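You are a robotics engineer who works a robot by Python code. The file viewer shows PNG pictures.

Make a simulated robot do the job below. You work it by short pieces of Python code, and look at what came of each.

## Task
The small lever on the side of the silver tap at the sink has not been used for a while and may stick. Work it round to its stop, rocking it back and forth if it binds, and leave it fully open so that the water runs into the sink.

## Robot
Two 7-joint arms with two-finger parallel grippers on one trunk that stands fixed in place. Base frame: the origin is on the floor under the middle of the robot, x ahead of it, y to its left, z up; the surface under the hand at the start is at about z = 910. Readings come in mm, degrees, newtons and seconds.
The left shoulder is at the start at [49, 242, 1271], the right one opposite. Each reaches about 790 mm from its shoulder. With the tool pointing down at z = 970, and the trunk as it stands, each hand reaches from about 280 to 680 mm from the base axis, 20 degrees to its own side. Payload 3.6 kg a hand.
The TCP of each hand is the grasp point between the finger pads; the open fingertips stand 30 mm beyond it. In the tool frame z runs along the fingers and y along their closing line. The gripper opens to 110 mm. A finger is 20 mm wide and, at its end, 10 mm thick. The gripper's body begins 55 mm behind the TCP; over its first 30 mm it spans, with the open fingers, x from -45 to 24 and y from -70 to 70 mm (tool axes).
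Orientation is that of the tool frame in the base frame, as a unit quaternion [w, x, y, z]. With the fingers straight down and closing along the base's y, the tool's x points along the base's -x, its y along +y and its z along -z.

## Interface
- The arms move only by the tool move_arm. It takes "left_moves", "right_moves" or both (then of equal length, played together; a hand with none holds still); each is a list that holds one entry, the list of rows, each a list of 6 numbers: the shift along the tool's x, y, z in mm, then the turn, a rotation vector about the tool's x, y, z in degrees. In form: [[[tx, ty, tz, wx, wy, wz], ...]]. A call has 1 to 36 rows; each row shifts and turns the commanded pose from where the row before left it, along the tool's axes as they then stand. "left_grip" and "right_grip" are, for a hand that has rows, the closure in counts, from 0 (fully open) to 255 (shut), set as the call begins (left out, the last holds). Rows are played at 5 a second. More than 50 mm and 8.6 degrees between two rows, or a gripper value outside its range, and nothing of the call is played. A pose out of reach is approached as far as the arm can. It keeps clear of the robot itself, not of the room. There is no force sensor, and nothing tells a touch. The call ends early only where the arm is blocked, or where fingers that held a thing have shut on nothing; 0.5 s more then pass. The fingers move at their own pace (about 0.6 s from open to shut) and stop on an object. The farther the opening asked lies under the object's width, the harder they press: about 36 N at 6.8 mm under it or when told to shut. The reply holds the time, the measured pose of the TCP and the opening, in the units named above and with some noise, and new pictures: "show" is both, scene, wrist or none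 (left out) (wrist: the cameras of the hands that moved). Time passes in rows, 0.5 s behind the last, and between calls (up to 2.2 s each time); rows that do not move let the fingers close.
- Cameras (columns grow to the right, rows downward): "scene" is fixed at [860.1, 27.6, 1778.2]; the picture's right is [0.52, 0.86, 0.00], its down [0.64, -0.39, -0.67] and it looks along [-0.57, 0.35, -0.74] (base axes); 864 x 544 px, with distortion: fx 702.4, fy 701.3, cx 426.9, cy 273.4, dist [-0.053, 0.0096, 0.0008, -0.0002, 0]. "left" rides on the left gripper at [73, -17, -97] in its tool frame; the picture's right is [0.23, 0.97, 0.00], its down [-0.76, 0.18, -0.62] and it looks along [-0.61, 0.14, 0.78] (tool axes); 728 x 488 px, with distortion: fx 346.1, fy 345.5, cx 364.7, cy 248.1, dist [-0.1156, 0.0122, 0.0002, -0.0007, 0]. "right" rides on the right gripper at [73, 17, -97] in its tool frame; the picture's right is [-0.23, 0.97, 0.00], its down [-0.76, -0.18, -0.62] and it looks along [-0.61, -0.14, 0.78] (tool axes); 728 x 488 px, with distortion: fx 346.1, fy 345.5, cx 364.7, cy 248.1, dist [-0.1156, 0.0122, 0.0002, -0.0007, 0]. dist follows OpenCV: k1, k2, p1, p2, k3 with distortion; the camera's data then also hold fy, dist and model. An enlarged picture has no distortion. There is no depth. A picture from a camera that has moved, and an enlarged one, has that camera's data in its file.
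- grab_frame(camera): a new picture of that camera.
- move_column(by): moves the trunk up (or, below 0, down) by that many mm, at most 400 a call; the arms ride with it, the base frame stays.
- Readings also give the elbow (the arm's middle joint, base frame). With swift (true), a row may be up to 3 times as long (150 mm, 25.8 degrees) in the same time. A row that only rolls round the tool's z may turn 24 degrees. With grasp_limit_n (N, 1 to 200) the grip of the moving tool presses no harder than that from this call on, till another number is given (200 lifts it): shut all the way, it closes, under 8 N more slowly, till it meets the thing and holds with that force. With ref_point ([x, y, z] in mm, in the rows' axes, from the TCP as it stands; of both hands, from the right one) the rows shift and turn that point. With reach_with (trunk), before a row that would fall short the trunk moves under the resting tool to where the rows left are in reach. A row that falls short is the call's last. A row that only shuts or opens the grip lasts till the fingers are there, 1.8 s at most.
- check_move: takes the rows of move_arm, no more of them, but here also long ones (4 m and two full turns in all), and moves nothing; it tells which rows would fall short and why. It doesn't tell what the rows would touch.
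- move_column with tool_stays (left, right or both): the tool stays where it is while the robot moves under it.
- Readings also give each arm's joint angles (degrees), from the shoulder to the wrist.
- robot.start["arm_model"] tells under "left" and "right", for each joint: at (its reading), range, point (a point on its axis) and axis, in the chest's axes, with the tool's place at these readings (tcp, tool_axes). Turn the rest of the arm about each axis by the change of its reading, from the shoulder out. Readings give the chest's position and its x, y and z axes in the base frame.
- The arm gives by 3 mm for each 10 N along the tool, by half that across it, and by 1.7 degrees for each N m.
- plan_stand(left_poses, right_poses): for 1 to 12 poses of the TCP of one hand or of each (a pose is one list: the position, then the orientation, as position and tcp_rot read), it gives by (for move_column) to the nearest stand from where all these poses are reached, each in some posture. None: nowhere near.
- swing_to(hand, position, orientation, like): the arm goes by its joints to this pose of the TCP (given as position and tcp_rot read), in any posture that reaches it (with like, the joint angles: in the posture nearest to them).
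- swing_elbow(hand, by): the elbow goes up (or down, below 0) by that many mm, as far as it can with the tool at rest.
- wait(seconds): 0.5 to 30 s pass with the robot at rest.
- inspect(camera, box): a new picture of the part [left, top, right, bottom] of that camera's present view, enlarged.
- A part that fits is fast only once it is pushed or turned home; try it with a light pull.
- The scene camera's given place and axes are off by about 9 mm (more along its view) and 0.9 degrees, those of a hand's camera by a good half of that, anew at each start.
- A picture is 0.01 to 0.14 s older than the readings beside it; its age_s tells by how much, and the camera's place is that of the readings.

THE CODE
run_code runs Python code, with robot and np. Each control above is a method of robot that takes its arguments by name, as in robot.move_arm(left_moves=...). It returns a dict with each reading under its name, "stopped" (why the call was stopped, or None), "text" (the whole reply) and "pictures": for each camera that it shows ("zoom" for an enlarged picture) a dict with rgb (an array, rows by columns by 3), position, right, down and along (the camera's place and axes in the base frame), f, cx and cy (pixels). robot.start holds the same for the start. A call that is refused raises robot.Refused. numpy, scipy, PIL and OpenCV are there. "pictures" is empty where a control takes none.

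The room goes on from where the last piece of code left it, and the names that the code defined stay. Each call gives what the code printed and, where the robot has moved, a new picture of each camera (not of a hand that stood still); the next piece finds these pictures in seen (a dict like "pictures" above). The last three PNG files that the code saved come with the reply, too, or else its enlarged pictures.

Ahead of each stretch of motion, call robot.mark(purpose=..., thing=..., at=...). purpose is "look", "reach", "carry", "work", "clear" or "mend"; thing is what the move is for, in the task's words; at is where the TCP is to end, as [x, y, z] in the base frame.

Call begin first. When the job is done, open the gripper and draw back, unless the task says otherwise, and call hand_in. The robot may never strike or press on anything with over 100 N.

Request:
begin()

```text
The code runs in /workdir/runs/start0.
time: 0.0
left_position: [364.8, 402.6, 1288.1]
left_tcp_rot: [0.001, 0.024, 1.0, 0.0]
left_gripper_width: 110.0
left_joint angles: [3.0, 130.5, 10.8, 105.6, 163.9, -104.3, 48.8]
left_elbow: [84.9, 477.3, 1477.4]
right_position: [392.5, -24.4, 1238.9]
right_tcp_rot: [-0.001, 0.024, 1.0, 0.0]
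right_gripper_width: 109.8
right_joint angles: [122.9, 16.8, -94.2, 98.6, -98.1, 109.7, -131.8]
right_elbow: [319.7, -303.9, 1412.5]
trunk travel left (down, up): [-386.0, 377.0]
chest position: [29.7, -0.7, 1272.8]
chest axes: [[0.9966, 0.0, -0.082], [0.0, 1.0, -0.0002], [0.082, 0.0002, 0.9966]]
at 0 s; pictures: scene, right, left
```

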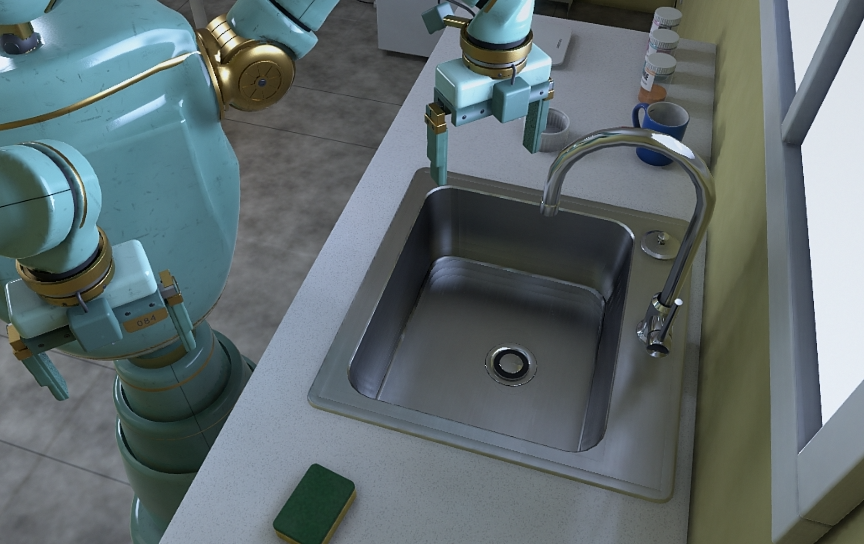

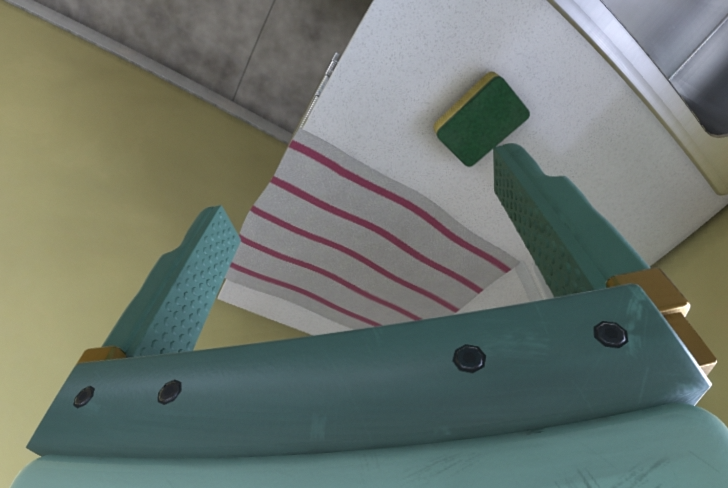

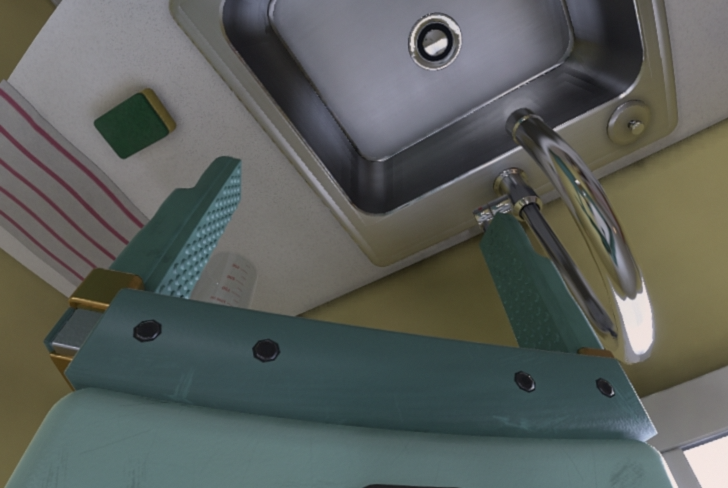

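```python
import numpy as np, json
from PIL import Image
s=robot.start
print(s.keys())
print(json.dumps(s['arm_model'],default=lambda o: np.array(o).tolist()))
for k,p in s['pictures'].items():
    print(k,{a:(b if a!='rgb' else b.shape) for a,b in p.items()})
z1=robot.inspect(camera='scene',box=[600,260,730,380])
print(z1['text'])
Image.fromarray(z1['pictures']['zoom']['rgb']).save('z1.png')
z2=robot.inspect(camera='left',box=[440,150,580,260])
Image.fromarray(z2['pictures']['zoom']['rgb']).save('z2.png')
print({a:(b if a!='rgb' else b.shape) for a,b in z1['pictures']['zoom'].items()})
print({a:(b if a!='rgb' else b.shape) for a,b in z2['pictures']['zoom'].items()})
```

```text
dict_keys(['stopped', 'text', 'time', 'left_position', 'left_tcp_rot', 'left_gripper_width', 'left_joint angles', 'left_elbow', 'right_position', 'right_tcp_rot', 'right_gripper_width', 'right_joint angles', 'right_elbow', 'trunk travel left (down, up)', 'chest position', 'chest axes', 'pictures', 'arm_model'])
{"left": {"at": [3.05, 130.55, 10.82, 105.61, 163.86, -104.27, 48.79], "range": [[-66.0, 170.0], [-23.0, 147.0], [-147.0, 147.0], [2.0, 144.0], [-164.0, 164.0], [-164.0, 164.0], [-172.0, 172.0]], "point": [[19.5, 173.5, 0.3], [19.5, 241.5, 0.3], [16.2, 312.6, 61.0], [37.0, 475.0, 208.5], [130.9, 465.7, 229.5], [316.3, 402.6, 232.1], [320.8, 402.7, 177.3]], "axis": [[0.0, -1.0, -0.0002], [0.9986, 0.0, 0.0536], [0.0348, -0.7598, -0.6493], [0.2275, 0.6386, -0.7351], [-0.9466, 0.322, -0.0132], [-0.7177, -0.5384, 0.4417], [-0.0831, -0.0006, 0.9965]], "slides": [false, false, false, false, false, false, false], "tcp": [332.0, 402.7, 42.7], "tool_axes": [[-0.9954, 0.0487, -0.083], [0.0485, 0.9988, 0.0046], [0.0831, 0.0006, -0.9965]]}, "right": {"at": [122.92, 16.76, -94.19, 98.57, -98.06, 109.74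, -131.79], "range": [[-66.0, 170.0], [-23.0, 147.0], [-147.0, 147.0], [2.0, 144.0], [-164.0, 164.0], [-164.0, 164.0], [-172.0, 172.0]], "point": [[19.5, -173.9, 0.2], [19.5, -241.9, 0.2], [94.7, -268.9, 48.9], [278.4, -304.1, 165.4], [317.3, -217.3, 182.4], [348.3, -23.9, 185.7], [352.8, -23.9, 130.8]], "axis": [[0.0, -1.0, -0.0002], [0.5439, 0.0001, -0.8392], [0.8035, -0.2885, 0.5207], [-0.5247, 0.0698, 0.8484], [0.1582, 0.9873, 0.0167], [-0.5743, 0.6079, -0.5483], [0.0813, 0.0006, -0.9967]], "slides": [false, false, false, false, false, false, false], "tcp": [363.7, -23.8, -3.7], "tool_axes": [[-0.9955, 0.0483, -0.0812], [0.0481, 0.9988, 0.0045], [0.0813, 0.0006, -0.9967]]}}
scene {'position': array([ 860.1,   27.6, 1778.2]), 'right': array([0.5184, 0.8551, 0.    ]), 'down': array([ 0.6351, -0.385 , -0.6697]), 'along': array([-0.5727,  0.3472, -0.7426]), 'f': 702.4, 'cx': 426.9, 'cy': 273.4, 'fy': 701.3, 'dist': array([-0.053 ,  0.0096,  0.0008, -0.0002,  0.    ]), 'model': 'radial', 'age_s': 0.018, 'rgb': (544, 864, 3)}
right {'position': array([ 320. ,   -3.3, 1335.9]), 'right': array([0.273 , 0.962 , 0.0011]), 'down': array([ 0.7529, -0.2144,  0.6224]), 'along': array([ 0.5989, -0.1691, -0.7827]), 'f': 346.1, 'cx': 364.7, 'cy': 248.1, 'fy': 345.5, 'dist': array([-0.1156,  0.0122,  0.0002, -0.0007,  0.    ]), 'model': 'radial', 'age_s': 0.014, 'rgb': (488, 728, 3)}
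left {'position': array([ 290.5,  389.9, 1384.3]), 'right': array([-1.798e-01,  9.837e-01,  4.000e-04]), 'down': array([0.7688, 0.1403, 0.6238]), 'along': array([ 0.6136,  0.1124, -0.7815]), 'f': 346.1, 'cx': 364.7, 'cy': 248.1, 'fy': 345.5, 'dist': array([-0.1156,  0.0122,  0.0002, -0.0007,  0.    ]), 'model': 'radial', 'age_s': 0.023, 'rgb': (488, 728, 3)}
4.48 times; it has an f, cx and cy of its own
{'position': array([ 860.1,   27.6, 1778.2]), 'right': array([0.5184, 0.8551, 0.    ]), 'down': array([ 0.6351, -0.385 , -0.6697]), 'along': array([-0.5727,  0.3472, -0.7426]), 'f': 3146.5, 'cx': -643.6, 'cy': 61.0, 'age_s': 0.018, 'rgb': (544, 864, 3)}
{'position': array([ 290.5,  389.9, 1384.3]), 'right': array([-1.798e-01,  9.837e-01,  4.000e-04]), 'down': array([0.7688, 0.1403, 0.6238]), 'along': array([ 0.6136,  0.1124, -0.7815]), 'f': 1436.4, 'cx': -268.1, 'cy': 433.5, 'age_s': 0.023, 'rgb': (485, 728, 3)}
at 0 s; pictures: z1.png, z2.png
```

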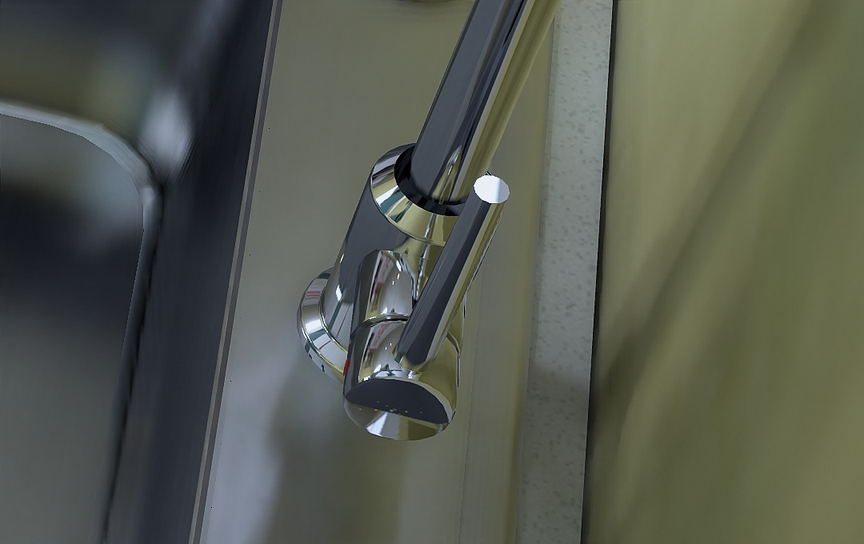

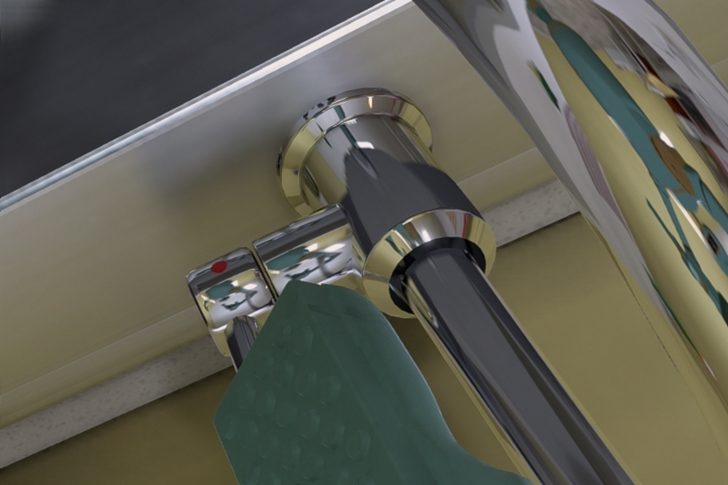

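```python
import cv2
from scipy.spatial.transform import Rotation as Rot
np.set_printoptions(precision=3,suppress=True)
def ray(p,u,v):
    if 'dist' in p and p.get('dist') is not None:
        K=np.array([[p['f'],0,p['cx']],[0,p.get('fy',p['f']),p['cy']],[0,0,1.]])
        x,y=cv2.undistortPointsIter(np.array([[[u,v]]],float),K,np.array(p['dist']),None,None,(3,100,1e-9))[0,0]
    else:
        x,y=(u-p['cx'])/p['f'],(v-p['cy'])/p['f']
    d=np.array(p['along'])+x*np.array(p['right'])+y*np.array(p['down'])
    return np.array(p['position'],float),d/np.linalg.norm(d)
def onz(p,u,v,z):
    o,d=ray(p,u,v); return o+d*(z-o[2])/d[2]
def tri(*rs):
    A=np.zeros((3,3));b=np.zeros(3)
    for o,d in rs:
        M=np.eye(3)-np.outer(d,d);A+=M;b+=M@o
    x=np.linalg.solve(A,b)
    return x,[round(float(np.linalg.norm(np.cross(x-o,d))),1) for o,d in rs]
def proj(p,X):
    X=np.atleast_2d(X)-p['position']
    c=np.stack([X@p['right'],X@p['down'],X@p['along']],1)
    x,y=c[:,0]/c[:,2],c[:,1]/c[:,2]
    if p.get('dist') is not None:
        k1,k2,p1,p2,k3=p['dist'];r2=x*x+y*y;g=1+k1*r2+k2*r2*r2
        x,y=x*g+2*p1*x*y+p2*(r2+2*x*x),y*g+p1*(r2+2*y*y)+2*p2*x*y
    return np.stack([p['f']*x+p['cx'],p.get('fy',p['f'])*y+p['cy']],1)
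S=s['pictures']['scene'];L=s['pictures']['left'];R=s['pictures']['right']
Z1=z1['pictures']['zoom'];Z2=z2['pictures']['zoom']
print('drain',tri(ray(S,511,364),ray(L,435,41)))
print('plug',tri(ray(S,662,237),ray(L,636,127)))
print('spout',tri(ray(S,549,212),ray(L,519,120)))
print('reddot',tri(ray(Z1,347,367),ray(Z2,219,267)))
print('neck',tri(ray(Z1,440,178),ray(Z2,438,275)))
print('sponge',tri(ray(S,317,464),ray(L,141,92),ray(R,496,76)))
for n,uv in dict(e1=(160,543),e2=(440,40),w1=(687,540),w2=(711,170),r1=(309,402),r2=(672,503),r3=(418,168)).items(): print(n,onz(S,*uv,910))
for n,uv in dict(w1=(300,312),w2=(727,118),r2=(378,266)).items(): print(n,onz(L,*uv,910))
for z in (1000,1020,1040,1060,1080): print(onz(Z1,491,189,z))
for z in (950,960,970,980): print(onz(Z1,398,408,z))
z3=robot.inspect(camera='scene',box=[620,285,700,365])
Image.fromarray(z3['pictures']['zoom']['rgb']).save('z1.png')
z4=robot.inspect(camera='scene',box=[480,100,800,400])
Image.fromarray(z4['pictures']['zoom']['rgb']).save('z2.png')
z5=robot.inspect(camera='left',box=[120,200,400,340])
Image.fromarray(z5['pictures']['zoom']['rgb']).save('z3.png')
```

```text
drain (array([338.213, 513.64 , 768.538]), [0.9, 0.9])
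plug (array([358.802, 784.061, 951.798]), [6.6, 6.6])
spout (array([ 350.21 ,  524.212, 1129.273]), [5.2, 5.2])
reddot (array([514.356, 599.583, 974.779]), [3.2, 3.2])
neck (array([ 488.139,  653.195, 1006.187]), [4.3, 4.3])
sponge (array([432.677, 121.724, 941.228]), [7.2, 7.8, 8.2])
e1 [405.962 -86.964 910.   ]
e2 [-439.534  852.305  910.   ]
w1 [744.505 478.815 910.   ]
w2 [ 244.753 1046.099  910.   ]
r1 [315.355 160.456 910.   ]
r2 [698.528 497.28  910.   ]
r3 [-52.855 561.008 910.   ]
w1 [854.221 356.589 910.   ]
w2 [306.93  965.533 910.   ]
r2 [699.834 489.614 910.   ]
[ 496.259  674.425 1000.   ]
[ 505.61   657.802 1020.   ]
[ 514.961  641.178 1040.   ]
[ 524.312  624.555 1060.   ]
[ 533.663  607.931 1080.   ]
[524.286 623.865 950.   ]
[528.341 616.665 960.   ]
[532.395 609.466 970.   ]
[536.45  602.266 980.   ]
at 0 s; pictures: z1.png, z2.png, z3.png
```

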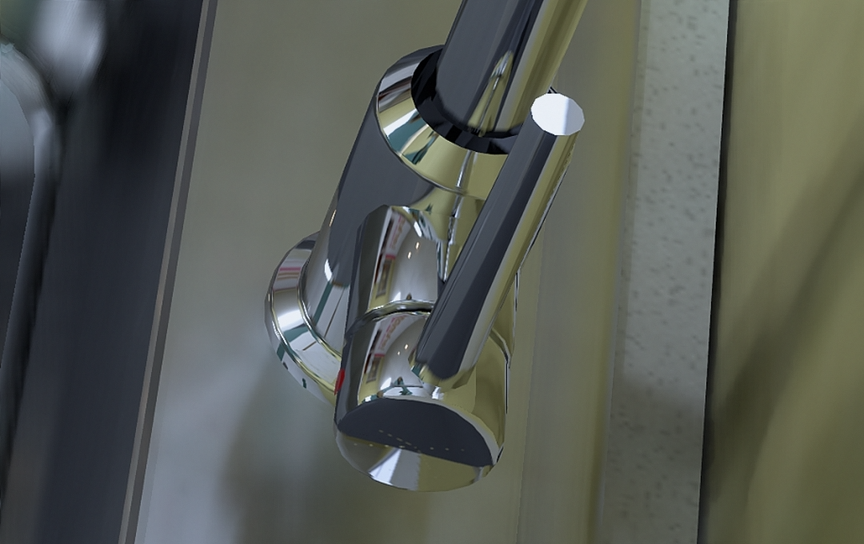

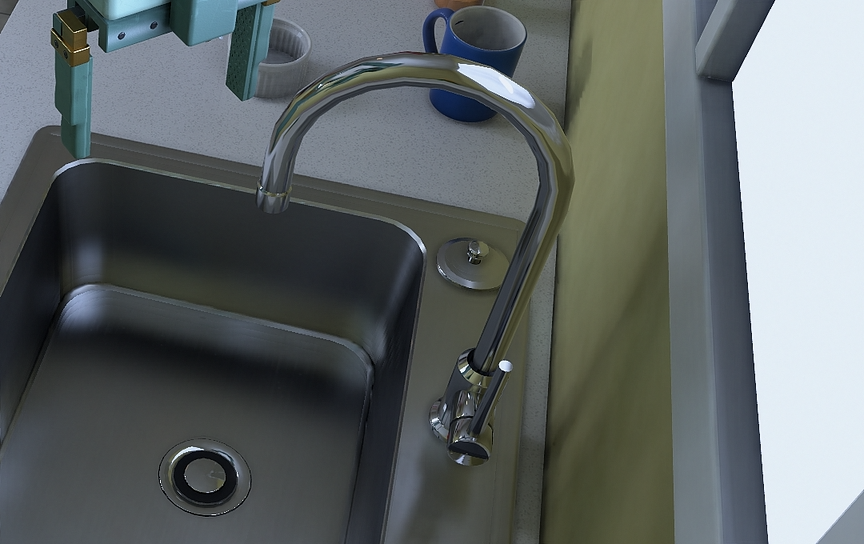

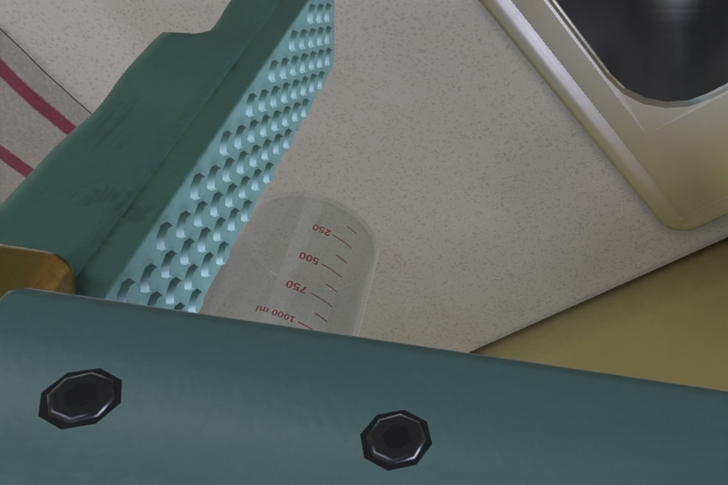

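```python
z6=robot.inspect(camera='left',box=[465,160,555,240]);Z6=z6['pictures']['zoom']
Image.fromarray(Z6['rgb']).resize((1456,int(Z6['rgb'].shape[0]*2)),Image.LANCZOS).save('z1.png')
Z3=z3['pictures']['zoom'];Z4=z4['pictures']['zoom']
z7=robot.inspect(camera='scene',box=[390,0,620,200]);Z7=z7['pictures']['zoom']
Image.fromarray(Z7['rgb']).save('z2.png')
z8=robot.inspect(camera='scene',box=[0,130,260,420]);Z8=z8['pictures']['zoom']
Image.fromarray(Z8['rgb']).save('z3.png')
# directions
for nm,(p,a,b) in dict(wallS=(S,(687,540),(711,170)),wallL=(L,(300,312),(727,118)),edge=(S,(160,543),(440,40)),rim=(S,(309,402),(418,168))).items():
    d=onz(p,*b,910)-onz(p,*a,910);print(nm,np.degrees(np.arctan2(d[1],d[0]))-90)
help(robot.move_arm);help(robot.check_move)
```

```text
wallS 41.378581641128335
wallL 41.947750266709505
edge 41.99238639441674
rim 42.591007347974255
Help on function call in module __main__:

call(**given)

Help on function call in module __main__:

call(**given)
at 0 s; pictures: z1.png, z2.png, z3.png
```

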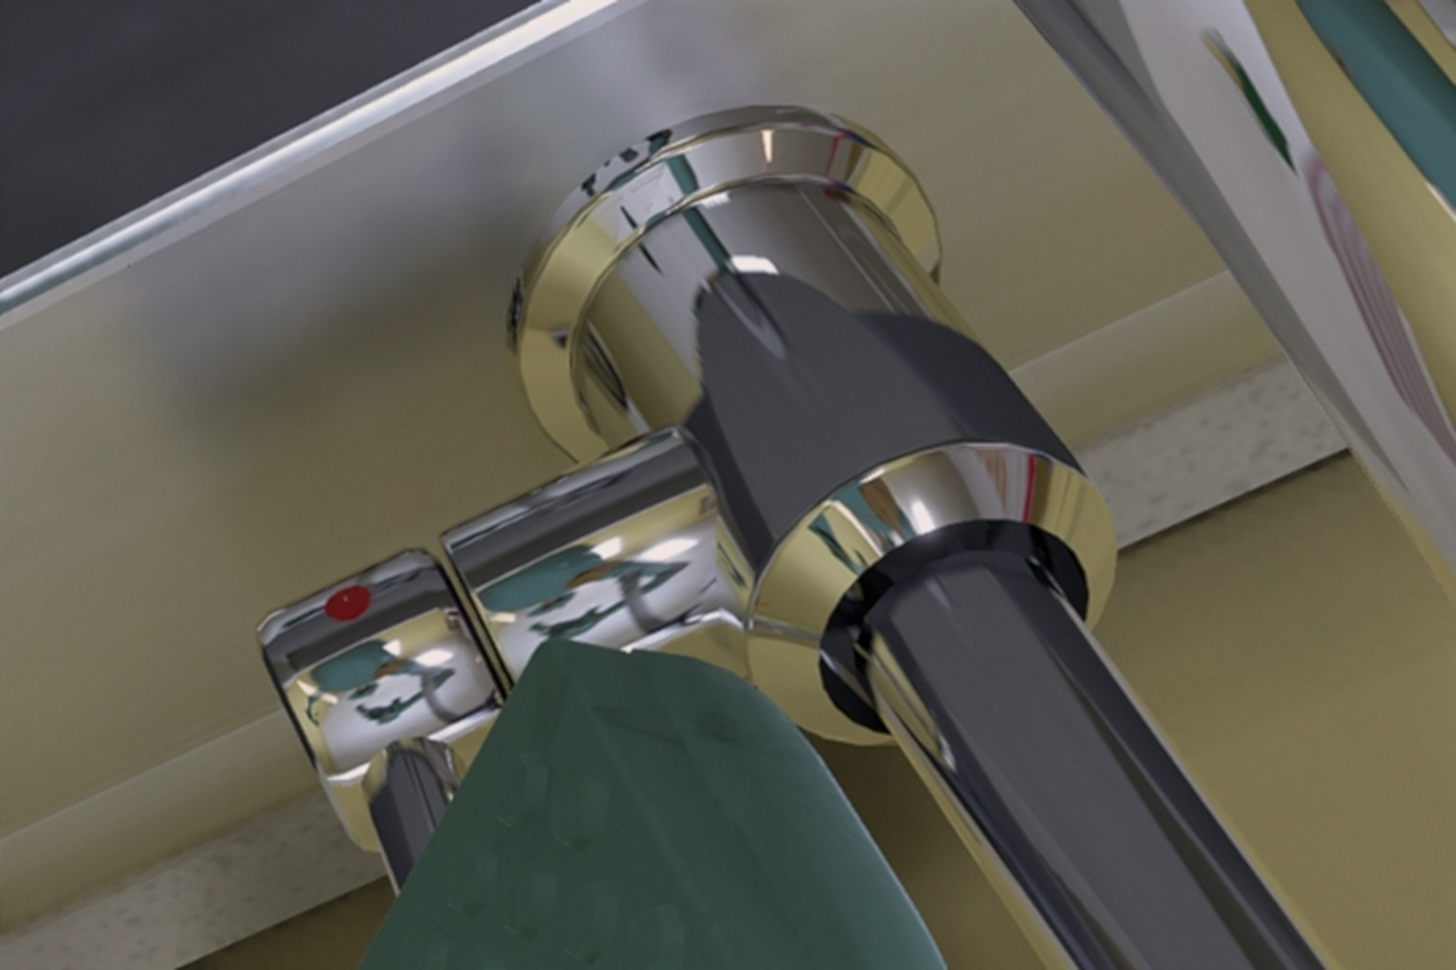

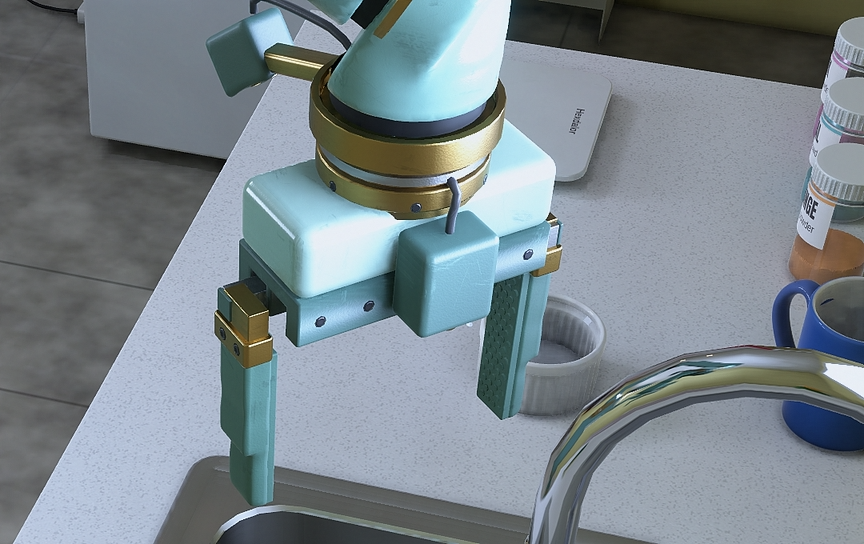

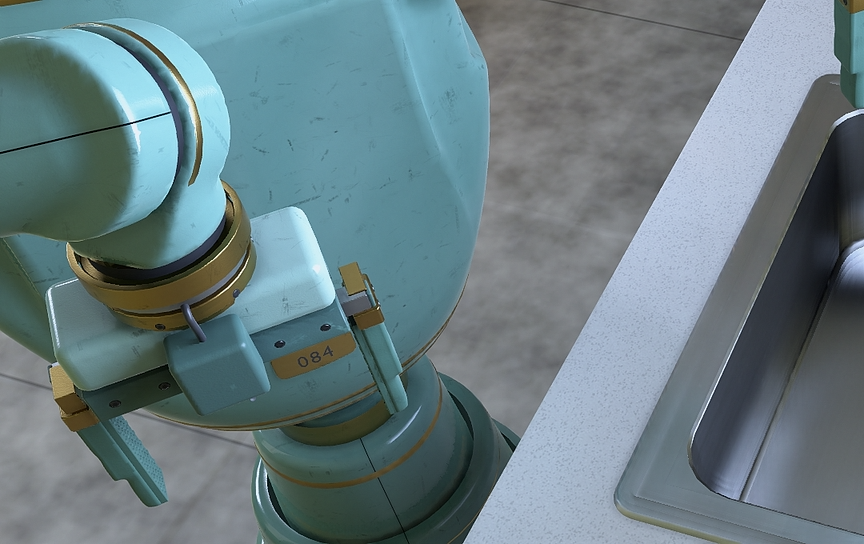

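```python
th=np.radians(42.0)
N=np.array([np.cos(th),np.sin(th),0]);A=np.array([np.sin(th),-np.cos(th),0]);U=np.array([0,0,1.])
B=np.stack([A,N,U],1)
def q2R(q): return Rot.from_quat([q[1],q[2],q[3],q[0]]).as_matrix()
def R2q(M): q=Rot.from_matrix(M).as_quat(); return [q[3],q[0],q[1],q[2]]
P0=np.array(s['left_position']);R0=q2R(s['left_tcp_rot'])
for sg in(-1,1): print('tipL',proj(Z7,P0+R0@[0,60*sg,30]),'tipR',proj(Z8,np.array(s['right_position'])+q2R(s['right_tcp_rot'])@[0,60*sg,30]))
root=tri(ray(Z3,444,366),ray(Z6,412/2,775/2));print('root',root)
dot=tri(ray(Z3,340,380),ray(Z6,347/2,603/2));print('dot',dot)
neck=tri(ray(Z3,478,95),ray(Z6,955/2,630/2));print('neck',neck)
O=root[0].copy();O[2]=0
loc=lambda X:(np.array(X)-O)@B
glob=lambda x:O+B@np.array(x,float)
print(loc(root[0]),loc(dot[0]),loc(neck[0]),loc([350.2,524.2,1129]))
for z in (1040,1050,1060,1070,1080): print(loc(onz(Z3,557,114,z)))
# spout arc on its plane
def onplane(p,u,v,X,n):
    o,d=ray(p,u,v);return o+d*((X-o)@n)/(d@n)
arc=np.array([onplane(Z4,u,v,neck[0],A) for u,v in [(484,362),(520,275),(548,210),(556,165),(535,115),(480,80),(420,68),(360,76),(305,105),(280,150),(273,203)]])
print(np.array([loc(x) for x in arc]))
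def toolR(yaw,p):
    y,p=np.radians([yaw,p])
    z=B@np.array([-np.sin(y)*np.cos(p),np.cos(y)*np.cos(p),-np.sin(p)])
    yy=B@np.array([-np.cos(y),-np.sin(y),0])
    return np.stack([np.cross(yy,z),yy,z],1)
def rows_from(P,M,poses):
    rows=[]
    for p,m in poses:
        rows.append(list(map(float,np.r_[M.T@(p-P),np.degrees(Rot.from_matrix(M.T@m).as_rotvec())])));P,M=p,m
    return rows
Rg=toolR(30,30);Pg=glob([0,0,1050])
print(np.degrees(Rot.from_matrix(R0.T@Rg).magnitude()))
r=robot.check_move(left_moves=[rows_from(P0,R0,[(Pg-80*Rg[:,2],Rg),(Pg,Rg)])]);print(r)
```

```text
tipL [[247.356 525.87 ]] tipR [[164.367 516.861]]
tipL [[487.415 438.679]] tipR [[397.907 424.024]]
root (array([528.623, 610.233, 988.545]), [3.7, 3.7])
dot (array([514.205, 599.444, 975.091]), [3.3, 3.3])
neck (array([ 488.003,  652.477, 1007.418]), [4.1, 4.1])
[  0.      0.    988.545] [ -1.629 -17.934 975.091] [ -58.573   -1.92  1007.418] [ -55.453 -190.161 1129.   ]
[ -32.154   10.639 1040.   ]
[ -22.849    8.551 1050.   ]
[ -13.543    6.462 1060.   ]
[  -4.238    4.374 1070.   ]
[   5.068    2.286 1080.   ]
[[ -58.573    0.014 1010.542]
 [ -58.573    0.962 1111.206]
 [ -58.573    2.276 1177.276]
 [ -58.573   -3.823 1217.29 ]
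 [ -58.573  -27.953 1254.657]
 [ -58.573  -68.244 1274.309]
 [ -58.573 -107.195 1275.517]
 [ -58.573 -143.939 1260.992]
 [ -58.573 -176.348 1228.99 ]
 [ -58.573 -188.021 1185.234]
 [ -58.573 -186.372 1133.459]]
92.95833820003261
{'stopped': None, 'text': 'every row is in reach', 'every row is in reach': '', 'pictures': {}}
at 0 s; pictures: scene
```

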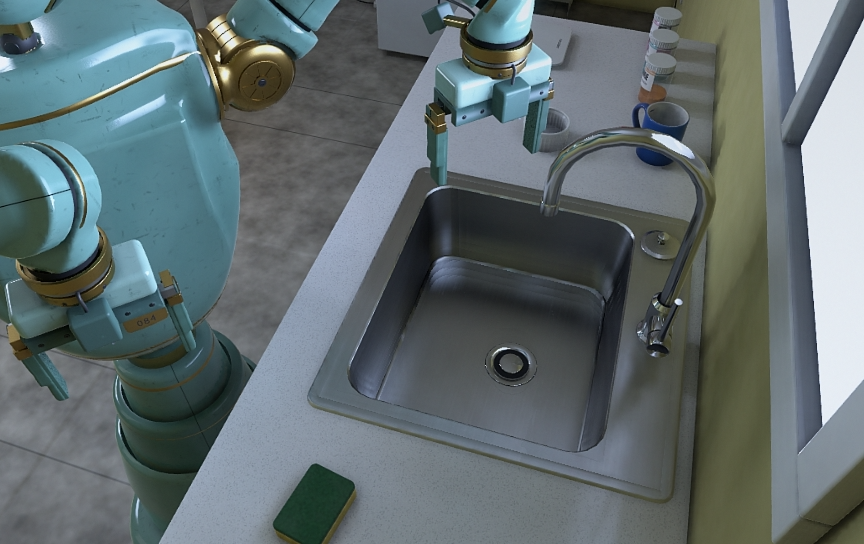

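```python
from scipy.optimize import least_squares
def adj(p,x):
    q=dict(p);M=Rot.from_rotvec(np.radians(x[3:6])).as_matrix()
    q['position']=np.array(p['position'])+x[:3]
    for k in('right','down','along'): q[k]=M@np.array(p[k])
    return q
PR=np.array(s['right_position']);RR=q2R(s['right_tcp_rot'])
known=[(Z7,P0+R0@[0,-60,30],(251,497)),(Z7,P0+R0@[0,60,30],(499,408)),(Z8,PR+RR@[0,-60,30],(154,499)),(Z8,PR+RR@[0,60,30],(396,406))]
pairs=[((Z3,444,366),(Z6,206,387.5)),((Z3,340,380),(Z6,173.5,301.5)),((Z3,478,95),(Z6,477.5,315)),((S,511,364),(L,435,41)),((S,662,237),(L,636,127)),((S,549,212),(L,519,120))]
def res(x):
    r=list(x[:3]/6)+list(x[3:6]/.55)+list(x[6:9]/3)+list(x[9:12]/.3)
    for p,X,uv in known:
        o,d=ray(adj(p,x[:6]),*uv);r+=list(np.cross(X-o,d)/1.5)
    for a,b in pairs:
        o1,d1=ray(adj(a[0],x[:6]),*a[1:]);o2,d2=ray(adj(b[0],x[6:]),*b[1:])
        n=np.cross(d1,d2);r.append((o1-o2)@n/np.linalg.norm(n)/1.5)
    return np.array(r)
sol=least_squares(res,np.zeros(12));xs=sol.x;print(xs,res(xs))
for a,b in pairs: 
    t=tri(ray(adj(a[0],xs[:6]),*a[1:]),ray(adj(b[0],xs[6:]),*b[1:]));print(loc(t[0]),t[1])
am=s['arm_model']['left']
def fk(q,cp=s['chest position'],ca=s['chest axes']):
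    M=np.eye(3);t=np.zeros(3);pts=[]
    for i in range(7):
        p=np.array(am['point'][i]);ax=np.array(am['axis'][i]);pts.append(M@p+t)
        Ri=Rot.from_rotvec(ax/np.linalg.norm(ax)*np.radians(q[i]-am['at'][i])).as_matrix()
        t=t+M@(p-Ri@p);M=M@Ri
    C=np.array(ca).T
    return np.array(cp)+C@(M@am['tcp']+t),C@M@np.array(am['tool_axes']).T,np.array(cp)+np.array(pts)@C.T
q0=np.array(am['at']);print(fk(q0))
lo,hi=np.array(am['range']).T
def ik(P,M,qi):
    def f(q):
        p,m,_=fk(q);return np.r_[p-P,5*np.degrees(Rot.from_matrix(M.T@m).as_rotvec()),0.05*(q-qi)]
    return least_squares(f,np.clip(qi,lo+.01,hi-.01),bounds=(lo,hi)).x
def interp(P,M,P1,M1,n,ease=False):
    rv=Rot.from_matrix(M.T@M1).as_rotvec();out=[]
    for i in range(1,n+1):
        t=i/n
        if ease:t=t*t*(3-2*t)
        out.append((P+(P1-P)*t,M@Rot.from_rotvec(rv*t).as_matrix()))
    return out
arcd=np.concatenate([np.linspace(arc[i],arc[i+1],6) for i in range(len(arc)-1)])
def clr(q):
    p,m,pts=fk(q)
    seg=np.concatenate([np.linspace(pts[3],pts[4],8),np.linspace(pts[4],pts[5],12),np.linspace(pts[5],p-55*m[:,2],10)])
    return np.min(np.linalg.norm(seg[:,None]-arcd[None],axis=2))
for yaw,pt in[(15,35),(30,30),(30,45),(40,35)]:
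    Rg=toolR(yaw,pt);q=q0.copy();print(yaw,pt)
    for i,(p,m) in enumerate(interp(P0,R0,Pg-80*Rg[:,2],Rg,12)+[(Pg,Rg)]):
        q=ik(p,m,q)
        if i%3==0: print('  ',q.round(),loc(fk(q)[2][3]).round(),round(clr(q)))
```

```text
[-5.953  1.444 -8.535 -0.163 -0.721  0.221 -0.426 -0.064  0.606 -0.107
  0.183 -0.127] [-0.992  0.241 -1.422 -0.297 -1.311  0.402 -0.142 -0.021  0.202 -0.355
  0.61  -0.424 -0.308  0.091  0.352  0.662  0.184 -0.474 -0.671  0.088
  0.538  0.415 -0.472 -0.345  0.144  0.455  0.569  0.286 -0.571 -0.904]
[  2.048   2.162 977.835] [0.1, 0.1]
[  0.229 -15.535 963.471] [0.3, 0.3]
[-57.245   0.157 996.483] [0.4, 0.4]
[ -58.362 -204.39   740.507] [0.2, 0.2]
[-245.281   -7.059  936.804] [0.4, 0.4]
[ -56.276 -188.217 1114.534] [0.7, 0.7]
(array([ 364.073,  402.009, 1288.05 ]), array([[-0.999,  0.049,  0.001],
       [ 0.049,  0.999,  0.   ],
       [-0.001,  0.   , -1.   ]]), array([[  49.158,  172.8  , 1271.465],
       [  49.158,  240.8  , 1271.452],
       [  50.847,  311.912, 1332.202],
       [  83.671,  474.342, 1477.462],
       [ 178.974,  465.046, 1490.693],
       [ 363.957,  401.946, 1478.094],
       [ 363.948,  402.035, 1423.111]]))
15 35
   [  3. 128.   9. 108. 155. -98.  52.] [-204. -417. 1468.] 157
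   [  3. 123.   4. 113. 128. -83.  66.] [-217. -404. 1443.] 110
   [ -5. 120.   2. 116.  99. -72.  90.] [-210. -383. 1423.] 88
   [-23. 120.   6. 112.  74. -72. 121.] [-180. -350. 1398.] 93
   [-53. 126.  15.  87.  58. -59. 137.] [-114. -307. 1347.] 45
30 30
   [  3. 129.   9. 108. 154. -98.  53.] [-201. -418. 1471.] 158
   [ -0. 128.   5. 114. 126. -80.  72.] [-199. -405. 1460.] 117
   [-13. 130.   4. 115.  98. -71. 104.] [-162. -378. 1456.] 105
   [-33. 137.   7. 108.  82. -75. 141.] [ -94. -340. 1434.] 124
   [-59. 139.  10.  81.  75. -67. 152.] [ -42. -301. 1353.] 88
30 45
   [  2. 129.   9. 107. 156. -99.  53.] [-199. -417. 1472.] 157
   [ -2. 129.   5. 109. 134. -83.  68.] [-192. -403. 1463.] 114
   [-13. 132.   3. 107. 114. -69.  90.] [-159. -382. 1462.] 100
   [-28. 138.   3. 100.  99. -63. 118.] [-101. -351. 1449.] 119
   [-54. 139.   6.  76.  92. -53. 128.] [ -50. -306. 1369.] 83
40 35
   [  2. 130.   9. 107. 155. -98.  53.] [-198. -418. 1473.] 158
   [ -3. 131.   5. 111. 130. -80.  74.] [-181. -405. 1472.] 120
   [-17. 138.   3. 110. 108. -69. 104.] [-127. -380. 1476.] 113
   [-36. 147.   3. 100.  98. -68. 136.] [ -43. -347. 1451.] 140
   [-61. 143.  11.  73.  92. -69. 145.] [ -23. -301. 1348.] 95
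at 0 s; pictures: none, as the robot has not moved
```

```python
O=glob([2,1.5,0])
arcd=arcd+np.array([0,0,-12.])+B@[1.5,0,0]
Pg=glob([0,0,1045])
def nullsweep(P,M,q):
    out=[]
    for sg in(-1,1):
        qq=q.copy()
        for k in range(40):
            J=np.zeros((6,7));p,m,_=fk(qq)
            for i in range(7):
                d=qq.copy();d[i]+=.01;p2,m2,_=fk(d);J[:,i]=np.r_[p2-p,100*Rot.from_matrix(m2@m.T).as_rotvec()]
            v=np.linalg.svd(J)[2][-1]
            if k==0: v=v*sg*np.sign(v[1])
            elif v@vp<0: v=-v
            vp=v;qq=ik(P,M,qq+8*v)
            if np.any(qq<lo+.5) or np.any(qq>hi-.5): break
            out.append((sg*(k+1),qq))
    return sorted(out+[(0,q)],key=lambda t:t[0])
for yaw,pt in[(30,20),(45,20),(45,35),(55,25)]:
    Rg=toolR(yaw,pt);q=q0.copy();print(yaw,pt)
    for i,(p,m) in enumerate(interp(P0,R0,Pg-80*Rg[:,2],Rg,12)+[(Pg,Rg)]): q=ik(p,m,q)
    for k,qq in nullsweep(Pg,Rg,q):
        if k%4==0: print('  ',k,qq.round(),loc(fk(qq)[2][3]).round(),round(clr(qq)))
```

```text
30 20
   0 [-66. 137.  17.  80.  67. -81. 162.] [ -47. -296. 1323.] 83
45 20
   0 [-66. 147.  10.  73.  90. -82. 162.] [   2. -302. 1332.] 99
45 35
   0 [-65. 143.  15.  67.  97. -74. 145.] [ -18. -299. 1332.] 96
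55 25
   0 [-66. 147.  12.  67. 103. -85. 158.] [   3. -302. 1332.] 99
at 0 s; pictures: none, as the robot has not moved
```

```python
def ik_fix(P,M,qi,j,val):
    def f(q):
        p,m,_=fk(q);return np.r_[p-P,5*np.degrees(Rot.from_matrix(M.T@m).as_rotvec()),2*(q[j]-val)]
    r=least_squares(f,np.clip(qi,lo+.01,hi-.01),bounds=(lo,hi),max_nfev=60);return r.x,r.cost
for yaw,pt in[(30,30),(45,35)]:
    Rg=toolR(yaw,pt);q=q0.copy();print(yaw,pt)
    for i,(p,m) in enumerate(interp(P0,R0,Pg-80*Rg[:,2],Rg,8)+[(Pg,Rg)]): q=ik(p,m,q)
    for rng in (range(10,-120,-15),range(25,100,15)):
        qq=q.copy()
        for v in rng:
            qq,c=ik_fix(Pg,Rg,qq,2,v)
            print('  ',v,round(c,1),qq.round(),loc(fk(qq)[2][3]).round(),round(clr(qq)))
            if c>50: break
```

```text
30 30
   10 0.0 [-60. 140.  10.  80.  75. -67. 152.] [ -41. -301. 1348.] 91
   -5 43.2 [-59. 147.  -1.  81.  77. -58. 155.] [ -10. -308. 1363.] 89
   -20 644.4 [-57. 147.  -4.  83.  74. -54. 156.] [ -14. -310. 1371.] 81
   25 0.0 [-64. 131.  25.  80.  70. -77. 148.] [ -79. -298. 1324.] 67
   40 108.7 [-66. 125.  34.  82.  67. -82. 145.] [-106. -300. 1312.] 54
45 35
   10 0.0 [-64. 146.  10.  67. 100. -70. 145.] [  -6. -302. 1337.] 96
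   -5 236.5 [-62. 147.   4.  70. 100. -65. 145.] [  -4. -305. 1350.] 88
   25 14.7 [-66. 138.  24.  69.  92. -80. 147.] [ -41. -296. 1325.] 93
   40 262.6 [-66. 132.  32.  73.  87. -87. 147.] [ -71. -296. 1320.] 77
at 0 s; pictures: none, as the robot has not moved
```

```python
H=glob([0,0,962])
def rot(ax,deg): return Rot.from_rotvec(np.array(ax)*np.radians(deg)).as_matrix()
def slipR(z,rod):
    y=np.cross(rod,z);y/=np.linalg.norm(y);return np.stack([np.cross(y,z),y,z],1)
for dz in (0,-100):
  for yaw,pt in[(25,30),(30,45),(20,50)]:
    Rg=toolR(yaw,pt);q=q0.copy();print(dz,yaw,pt);D=np.array([0,0,-dz])
    pre=interp(P0-D,R0,Pg-80*Rg[:,2],Rg,8)+[(Pg,Rg)]
    for p,m in pre: q=ik(p+D,m,q)
    arcd+=D
    print('   g',q.round(),round(clr(q)))
    for nm,ax,mx in(('out',N,60),('fwd',A,90)):
        path=[(H+rot(ax,t)@(Pg-H),slipR(Rg[:,2],rot(ax,t)@U)) for t in range(15,mx+1,15)]
        qq=q.copy()
        for k,(p,m) in enumerate(path):
            qq=ik(p+D,m,qq)
            if k%2: print('  ',nm,15*(k+1),qq.round(),round(clr(qq)),np.linalg.norm(fk(qq)[0]-p-D).round(1))
        if dz==0: print('  ',robot.check_move(left_moves=[rows_from(P0,R0,pre+path)])['text'])
    arcd-=D
```

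```text
0 25 30
   g [-59. 135.  13.  83.  67. -67. 150.] 74
   out 30 [-64. 144.  12.  78.  73. -65. 117.] 113 0.0
   out 60 [-66. 147.  12.  77.  74. -63.  81.] 129 17.5
   left hand would fall short: row 13 (row 13: joint 1, 2 at its end (1 is at the shoulder); short by 21.0 mm and 17.0 degrees; another posture of the arm reaches the last pose; with reach_with the robot looks for a place from which the rows are in reach)
   fwd 30 [-66. 120.  35.  93.  61. -87. 172.] 59 1.6
   fwd 60 [-66.  99.  52.  87.  69. -60. 172.] 24 90.5
   fwd 90 [-66. 113.  22. 111. 164.  95.  72.] 93 51.5
   left hand would fall short: row 12, 13, 14, 15 (row 12: joint 1, 7 at its end (1 is at the shoulder); short by 23.0 mm and 24.0 degrees; another posture of the arm reaches the last pose; with reach_with the robot looks for a place from which the rows are in reach)
0 30 45
   g [-56. 139.   7.  75.  92. -53. 128.] 85
   out 30 [-61. 143.  12.  71.  96. -56.  84.] 113 0.0
   out 60 [-66. 147.  13.  68.  97. -55.  45.] 130 9.6
   left hand would fall short: row 13 (row 13: joint 1, 2 at its end (1 is at the shoulder); short by 10.0 mm and 8.0 degrees; another posture of the arm reaches the last pose; with reach_with the robot looks for a place from which the rows are in reach)
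   fwd 30 [-52. 147.  -5.  84.  95. -45. 172.] 102 8.1
   fwd 60 [-54. 147. -22.  80. 152.  -9. 172.] 33 63.6
   fwd 90 [-58. 147. -24.  96. 164.  25. 172.] 13 56.6
   left hand would fall short: row 12, 13, 14, 15 (row 12: joint 1, 7 at its end (1 is at the shoulder); short by 25.0 mm and 42.0 degrees; another posture of the arm reaches the last pose; with reach_with the robot looks for a place from which the rows are in reach)
0 20 50
   g [-52. 132.  11.  77.  89. -48. 113.] 59
   out 30 [-58. 137.  15.  73.  93. -49.  67.] 89 0.0
   out 60 [-66. 142.  17.  68.  94. -48.  34.] 107 0.0
   every row is in reach
   fwd 30 [-48. 129.  10.  90.  80. -54. 167.] 60 0.0
   fwd 60 [-50. 147. -24.  92. 164.  10. 166.] 22 42.3
   fwd 90 [-56. 147. -23. 101. 164.  31. 172.] 33 38.4
   left hand would fall short: row 12, 13, 14, 15 (row 12: joint 1, 7 at its end (1 is at the shoulder); short by 19.0 mm and 50.0 degrees; another posture of the arm reaches the last pose; with reach_with the robot looks for a place from which the rows are in reach)
-100 25 30
   g [-41. 136.   6.  88.  76. -68. 139.] 70
   out 30 [-47. 144.   8.  84.  81. -66. 106.] 103 0.0
   out 60 [-55. 147.  11.  79.  82. -67.  72.] 120 0.0
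   fwd 30 [-37. 134.   6.  99.  74. -76. 170.] 79 0.0
   fwd 60 [-66.  93.  68.  97.  68. -76. 172.] 10 81.3
   fwd 90 [ 37.  -9.  41. 106. -26. -76. 172.] 142 0.0
-100 30 45
   g [-40. 142.   1.  78. 104. -57. 117.] 80
   out 30 [-47. 144.   9.  74. 105. -62.  75.] 102 0.0
   out 60 [-54. 145.  15.  70. 104. -64.  37.] 111 0.0
   fwd 30 [-35. 146.  -6.  91. 100. -53. 167.] 95 0.0
   fwd 60 [-37. 147. -24.  84. 149. -21. 172.] 24 65.6
   fwd 90 [-40. 147. -30.  99. 164.  12. 172.] 7 67.2
-100 20 50
   g [-37. 135.   5.  80. 103. -54. 102.] 53
   out 30 [-44. 137.  12.  76. 104. -58.  58.] 75 0.0
   out 60 [-51. 140.  17.  73. 102. -58.  26.] 86 0.0
   fwd 30 [-30. 138.  -3.  92.  97. -51. 154.] 66 0.0
   fwd 60 [-34. 147. -28.  92. 160.  -8. 172.] 12 50.7
   fwd 90 [-37. 147. -30. 105. 164.  19. 172.] 24 47.7
at 0 s; pictures: scene
```

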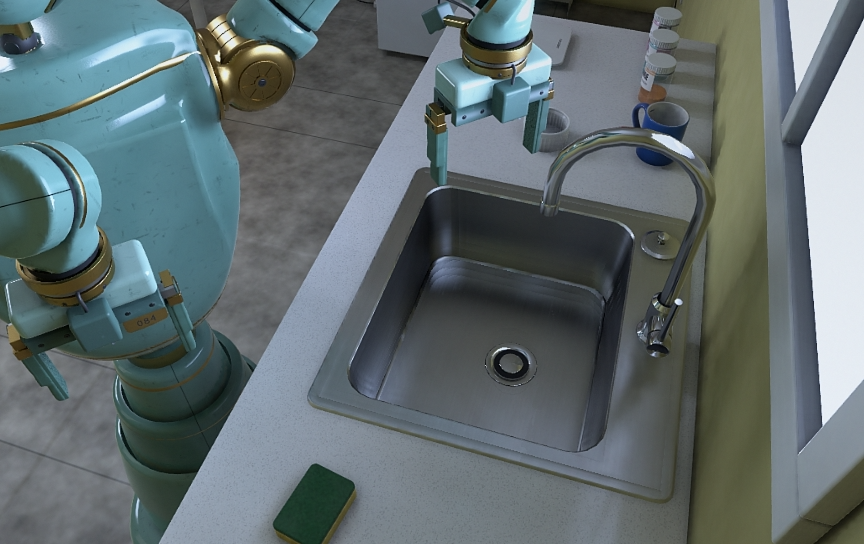

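```python
F=np.diag([-1,-1,1.])
def marg(q): return round(float(np.min(np.minimum(q-lo,hi-q))))
for dz in (0,-150):
  for yaw,pt in[(30,30),(40,20),(45,35),(60,35)]:
    Rg=toolR(yaw,pt)@F;q=q0.copy();print(dz,yaw,pt,round(np.degrees(Rot.from_matrix(R0.T@Rg).magnitude())));D=np.array([0,0,-dz])
    pre=interp(P0-D,R0,Pg-80*Rg[:,2],Rg,8)+[(Pg,Rg)]
    arcd+=D;cl=[]
    for p,m in pre: q=ik(p+D,m,q);cl.append(round(clr(q)))
    print('   g',q.round(),cl,np.linalg.norm(fk(q)[0]-p-D).round(1))
    for nm,ax,mx in(('out',N,60),('fwd',A,90)):
        path=[(H+rot(ax,t)@(Pg-H),slipR(Rg[:,2],rot(ax,t)@U)@F) for t in range(15,mx+1,15)]
        qq=q.copy()
        for k,(p,m) in enumerate(path):
            qq=ik(p+D,m,qq)
            if k%2: print('  ',nm,15*(k+1),qq.round(),round(clr(qq)),np.linalg.norm(fk(qq)[0]-p-D).round(1))
        if dz==0: print('  ',robot.check_move(left_moves=[rows_from(P0,R0,pre+path)])['text'][:150])
    arcd-=D
```

```text
0 30 30 117
   g [-64. 131.  24.  80.  70. -76. -32.] [158, 140, 128, 124, 127, 134, 137, 114, 69] 0.0
   out 30 [-66. 143.  16.  74.  79. -70. -64.] 116 0.1
   out 60 [ -66.  147.   14.   76.   79.  -67. -100.] 132 24.3
   left hand would fall short: row 12, 13 (row 12: joint 1, 2 at its end (1 is at the shoulder); short by 11.0 mm and 9.0 degrees; another posture of the
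   fwd 30 [-62. 128.  25.  91.  69. -86.   2.] 72 0.0
   fwd 60 [-66. 128.  25.  96.  67. -90.  68.] 78 0.0
   fwd 90 [-66. 147.   3.  94.  70. -71. 130.] 120 5.0
   left hand would fall short: row 15 (row 15: joint 1, 2 at its end (1 is at the shoulder); short by 3.0 mm and 2.0 degrees; another posture of the arm 
0 40 20 113
   g [-66. 147.   8.  74.  85. -79. -17.] [158, 142, 135, 136, 143, 152, 160, 147, 99] 6.8
   out 30 [-66. 147.  14.  75.  85. -83. -46.] 131 25.5
   out 60 [-66. 147.  16.  78.  84. -82. -83.] 138 52.2
   left hand would fall short: row 9, 10, 11, 12, 13 (row 9: joint 1, 2 at its end (1 is at the shoulder); short by 9.0 mm and 0.0 degrees; another postu
   fwd 30 [-65. 147.   9.  83.  85. -86.  18.] 122 0.0
   fwd 60 [-66. 147.   9.  90.  84. -89.  67.] 129 8.4
   fwd 90 [-66. 147.   6.  94.  81. -86. 116.] 127 32.9
   left hand would fall short: row 9, 13, 14, 15 (row 9: joint 1, 2 at its end (1 is at the shoulder); short by 9.0 mm and 0.0 degrees; another posture o
0 45 35 103
   g [-66. 141.  19.  67.  95. -77. -34.] [157, 140, 130, 129, 137, 151, 151, 136, 96] 0.1
   out 30 [-66. 147.  15.  67. 100. -74. -68.] 131 13.7
   out 60 [ -66.  147.   17.   71.   97.  -73. -114.] 138 39.2
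   left hand would fall short: row 11, 12, 13 (row 11: joint 1, 2 at its end (1 is at the shoulder); short by 22.0 mm and 19.0 degrees; another posture o
   fwd 30 [-61. 141.  15.  80.  93. -79.  12.] 109 0.0
   fwd 60 [-63. 142.  13.  86.  91. -79.  70.] 114 0.0
   fwd 90 [-66. 147.   7.  87.  90. -72. 110.] 124 9.8
   left hand would fall short: row 15 (row 15: joint 1, 2 at its end (1 is at the shoulder); short by 12.0 mm and 8.0 degrees; another posture of the arm
0 60 35 91
   g [-66. 147.  12.  61. 114. -81. -31.] [156, 140, 132, 135, 148, 167, 166, 156, 96] 18.7
   out 30 [-66. 147.  18.  63. 112. -85. -56.] 128 36.7
   out 60 [ -66.  147.   19.   67.  109.  -83. -116.] 142 60.6
   left hand would fall short: row 8, 9, 10, 11, 12, 13 (row 8: joint 1, 2 at its end (1 is at the shoulder); short by 9.0 mm and 2.0 degrees; the last p
   fwd 30 [-66. 147.  13.  68. 113. -85.  15.] 117 3.5
   fwd 60 [-66. 147.  12.  76. 110. -84.  64.] 130 6.2
   fwd 90 [-66. 147.  10.  82. 106. -78.  99.] 126 25.8
   left hand would fall short: row 8, 9, 10, 11, 13, 14, 15 (row 8: joint 1, 2 at its end (1 is at the shoulder); short by 9.0 mm and 2.0 degrees; anothe
-150 30 30 117
   g [-44. 124.  31.  85.  79. -91. -48.] [120, 118, 120, 124, 129, 119, 104, 90, 44] 0.0
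   out 30 [-49. 131.  32.  81.  83. -90. -79.] 68 0.0
   out 60 [ -55.  137.   31.   77.   84.  -88. -115.] 86 0.0
   fwd 30 [ -41.  120.   30.   97.   80. -101.  -14.] 56 0.0
   fwd 60 [ -44.  117.   32.  105.   79. -107.   52.] 69 0.0
   fwd 90 [ -51.  116.   34.  106.   75. -107.  106.] 72 0.0
-150 40 20 113
   g [ -50.  133.   26.   80.   83. -101.  -32.] [122, 124, 129, 136, 144, 136, 123, 110, 65] 0.0
   out 30 [ -55.  140.   28.   75.   88. -101.  -59.] 93 0.0
   out 60 [ -62.  145.   30.   69.   89. -100.  -96.] 116 0.0
   fwd 30 [ -45.  131.   24.   92.   86. -109.    4.] 74 0.0
   fwd 60 [ -46.  131.   22.  100.   88. -113.   55.] 80 0.0
   fwd 90 [ -52.  131.   22.  100.   86. -113.  107.] 80 0.0
-150 45 35 103
   g [ -51.  131.   34.   72.   97. -100.  -42.] [120, 119, 123, 131, 136, 126, 114, 101, 57] 0.0
   out 30 [ -57.  137.   38.   66.   99. -101.  -76.] 82 0.0
   out 60 [ -64.  141.   41.   61.   99. -101. -124.] 101 0.0
   fwd 30 [ -44.  129.   29.   85.   99. -105.    3.] 66 0.0
   fwd 60 [ -42.  130.   23.   94.   99. -104.   61.] 75 0.0
   fwd 90 [ -46.  131.   21.   96.   96. -100.  102.] 75 0.0
-150 60 35 91
   g [ -58.  140.   32.   55.  112. -108.  -36.] [120, 120, 128, 140, 141, 135, 131, 130, 82] 0.0
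   out 30 [ -64.  146.   37.   47.  114. -110.  -65.] 114 0.0
   out 60 [ -66.  147.   38.   50.  113. -109. -124.] 123 13.3
   fwd 30 [ -49.  140.   23.   72.  116. -108.   12.] 89 0.0
   fwd 60 [ -46.  143.   14.   82.  117. -101.   59.] 104 0.0
   fwd 90 [-49. 146.  10.  85. 116. -93.  92.] 113 0.0
at 0 s; pictures: scene
```

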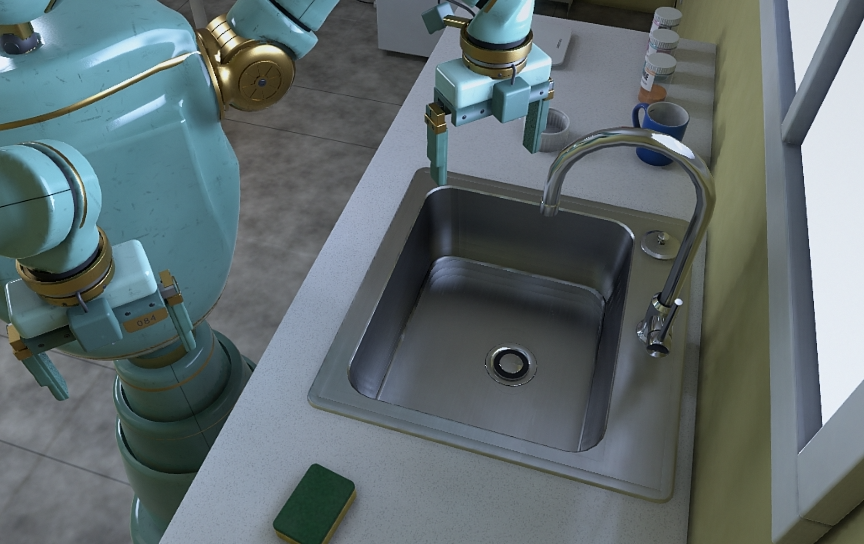

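```python
rng=np.random.default_rng(0)
for yaw,pt,fl in[(30,20,0),(30,20,1)]:
    Rg=toolR(yaw,pt)@(F if fl else np.eye(3));Pp=Pg-90*Rg[:,2];print(yaw,pt,fl)
    sols=[]
    for j2 in (25,45,65,110,135):
        for k in range(14):
            qq,c=ik_fix(Pp,Rg,rng.uniform(lo,hi),1,j2)
            if c<.1 and all(np.abs(qq-x).max()>5 for x in sols): sols.append(qq)
    for qq in sols:
        tr=[q0+(qq-q0)*t for t in np.linspace(0,1,21)]
        ps=np.array([fk(x)[0] for x in tr]);dev=np.linalg.norm(ps-np.linspace(P0,Pp,21),axis=1).max()
        qg=ik(Pg,Rg,qq)
        print('  ',qq.round(),loc(fk(qq)[2][3]).round(),'clr',round(clr(qg)),'marg',marg(qg),'dq',np.abs(qq-q0).max().round(),'dev',dev.round(),'pathclr',round(min(clr(x) for x in tr)))
```

```text
30 20 0
   [  28.   25.   -2.   98.  106.  109. -157.] [ -54. -416. 1022.] clr 96 marg 29 dq 213.0 dev 213.0 pathclr 29
   [  28.   25.   -2.   98.   -4. -109.   93.] [ -54. -416. 1022.] clr 96 marg 56 dq 168.0 dev 156.0 pathclr 5
   [  33.   45.  -25.   98.   24. -125.  122.] [-117. -365. 1083.] clr 66 marg 56 dq 140.0 dev 166.0 pathclr 5
   [  33.   45.  -25.   98.  116.  125. -146.] [-117. -365. 1083.] clr 80 marg 35 dq 229.0 dev 204.0 pathclr 29
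   [ -60.  135.   25.   98.   76. -104.  172.] [ -60. -301. 1345.] clr 83 marg 0 dq 123.0 dev 41.0 pathclr 100
30 20 1
   [  28.   25.   -2.   98.   -4. -109.  -87.] [ -54. -416. 1022.] clr 96 marg 56 dq 168.0 dev 156.0 pathclr 5
   [ 28.  25.  -2.  98. 106. 109.  23.] [ -54. -416. 1022.] clr 96 marg 46 dq 213.0 dev 213.0 pathclr 29
   [  33.   45.  -25.   98.   24. -125.  -58.] [-117. -364. 1083.] clr 66 marg 62 dq 140.0 dev 166.0 pathclr 5
   [ 33.  45. -25.  98. 116. 125.  34.] [-117. -365. 1083.] clr 80 marg 35 dq 229.0 dev 204.0 pathclr 29
   [ -60.  135.   25.   98.   76. -104.   -8.] [ -60. -301. 1345.] clr 83 marg 0 dq 88.0 dev 41.0 pathclr 100
at 0 s; pictures: none, as the robot has not moved
```

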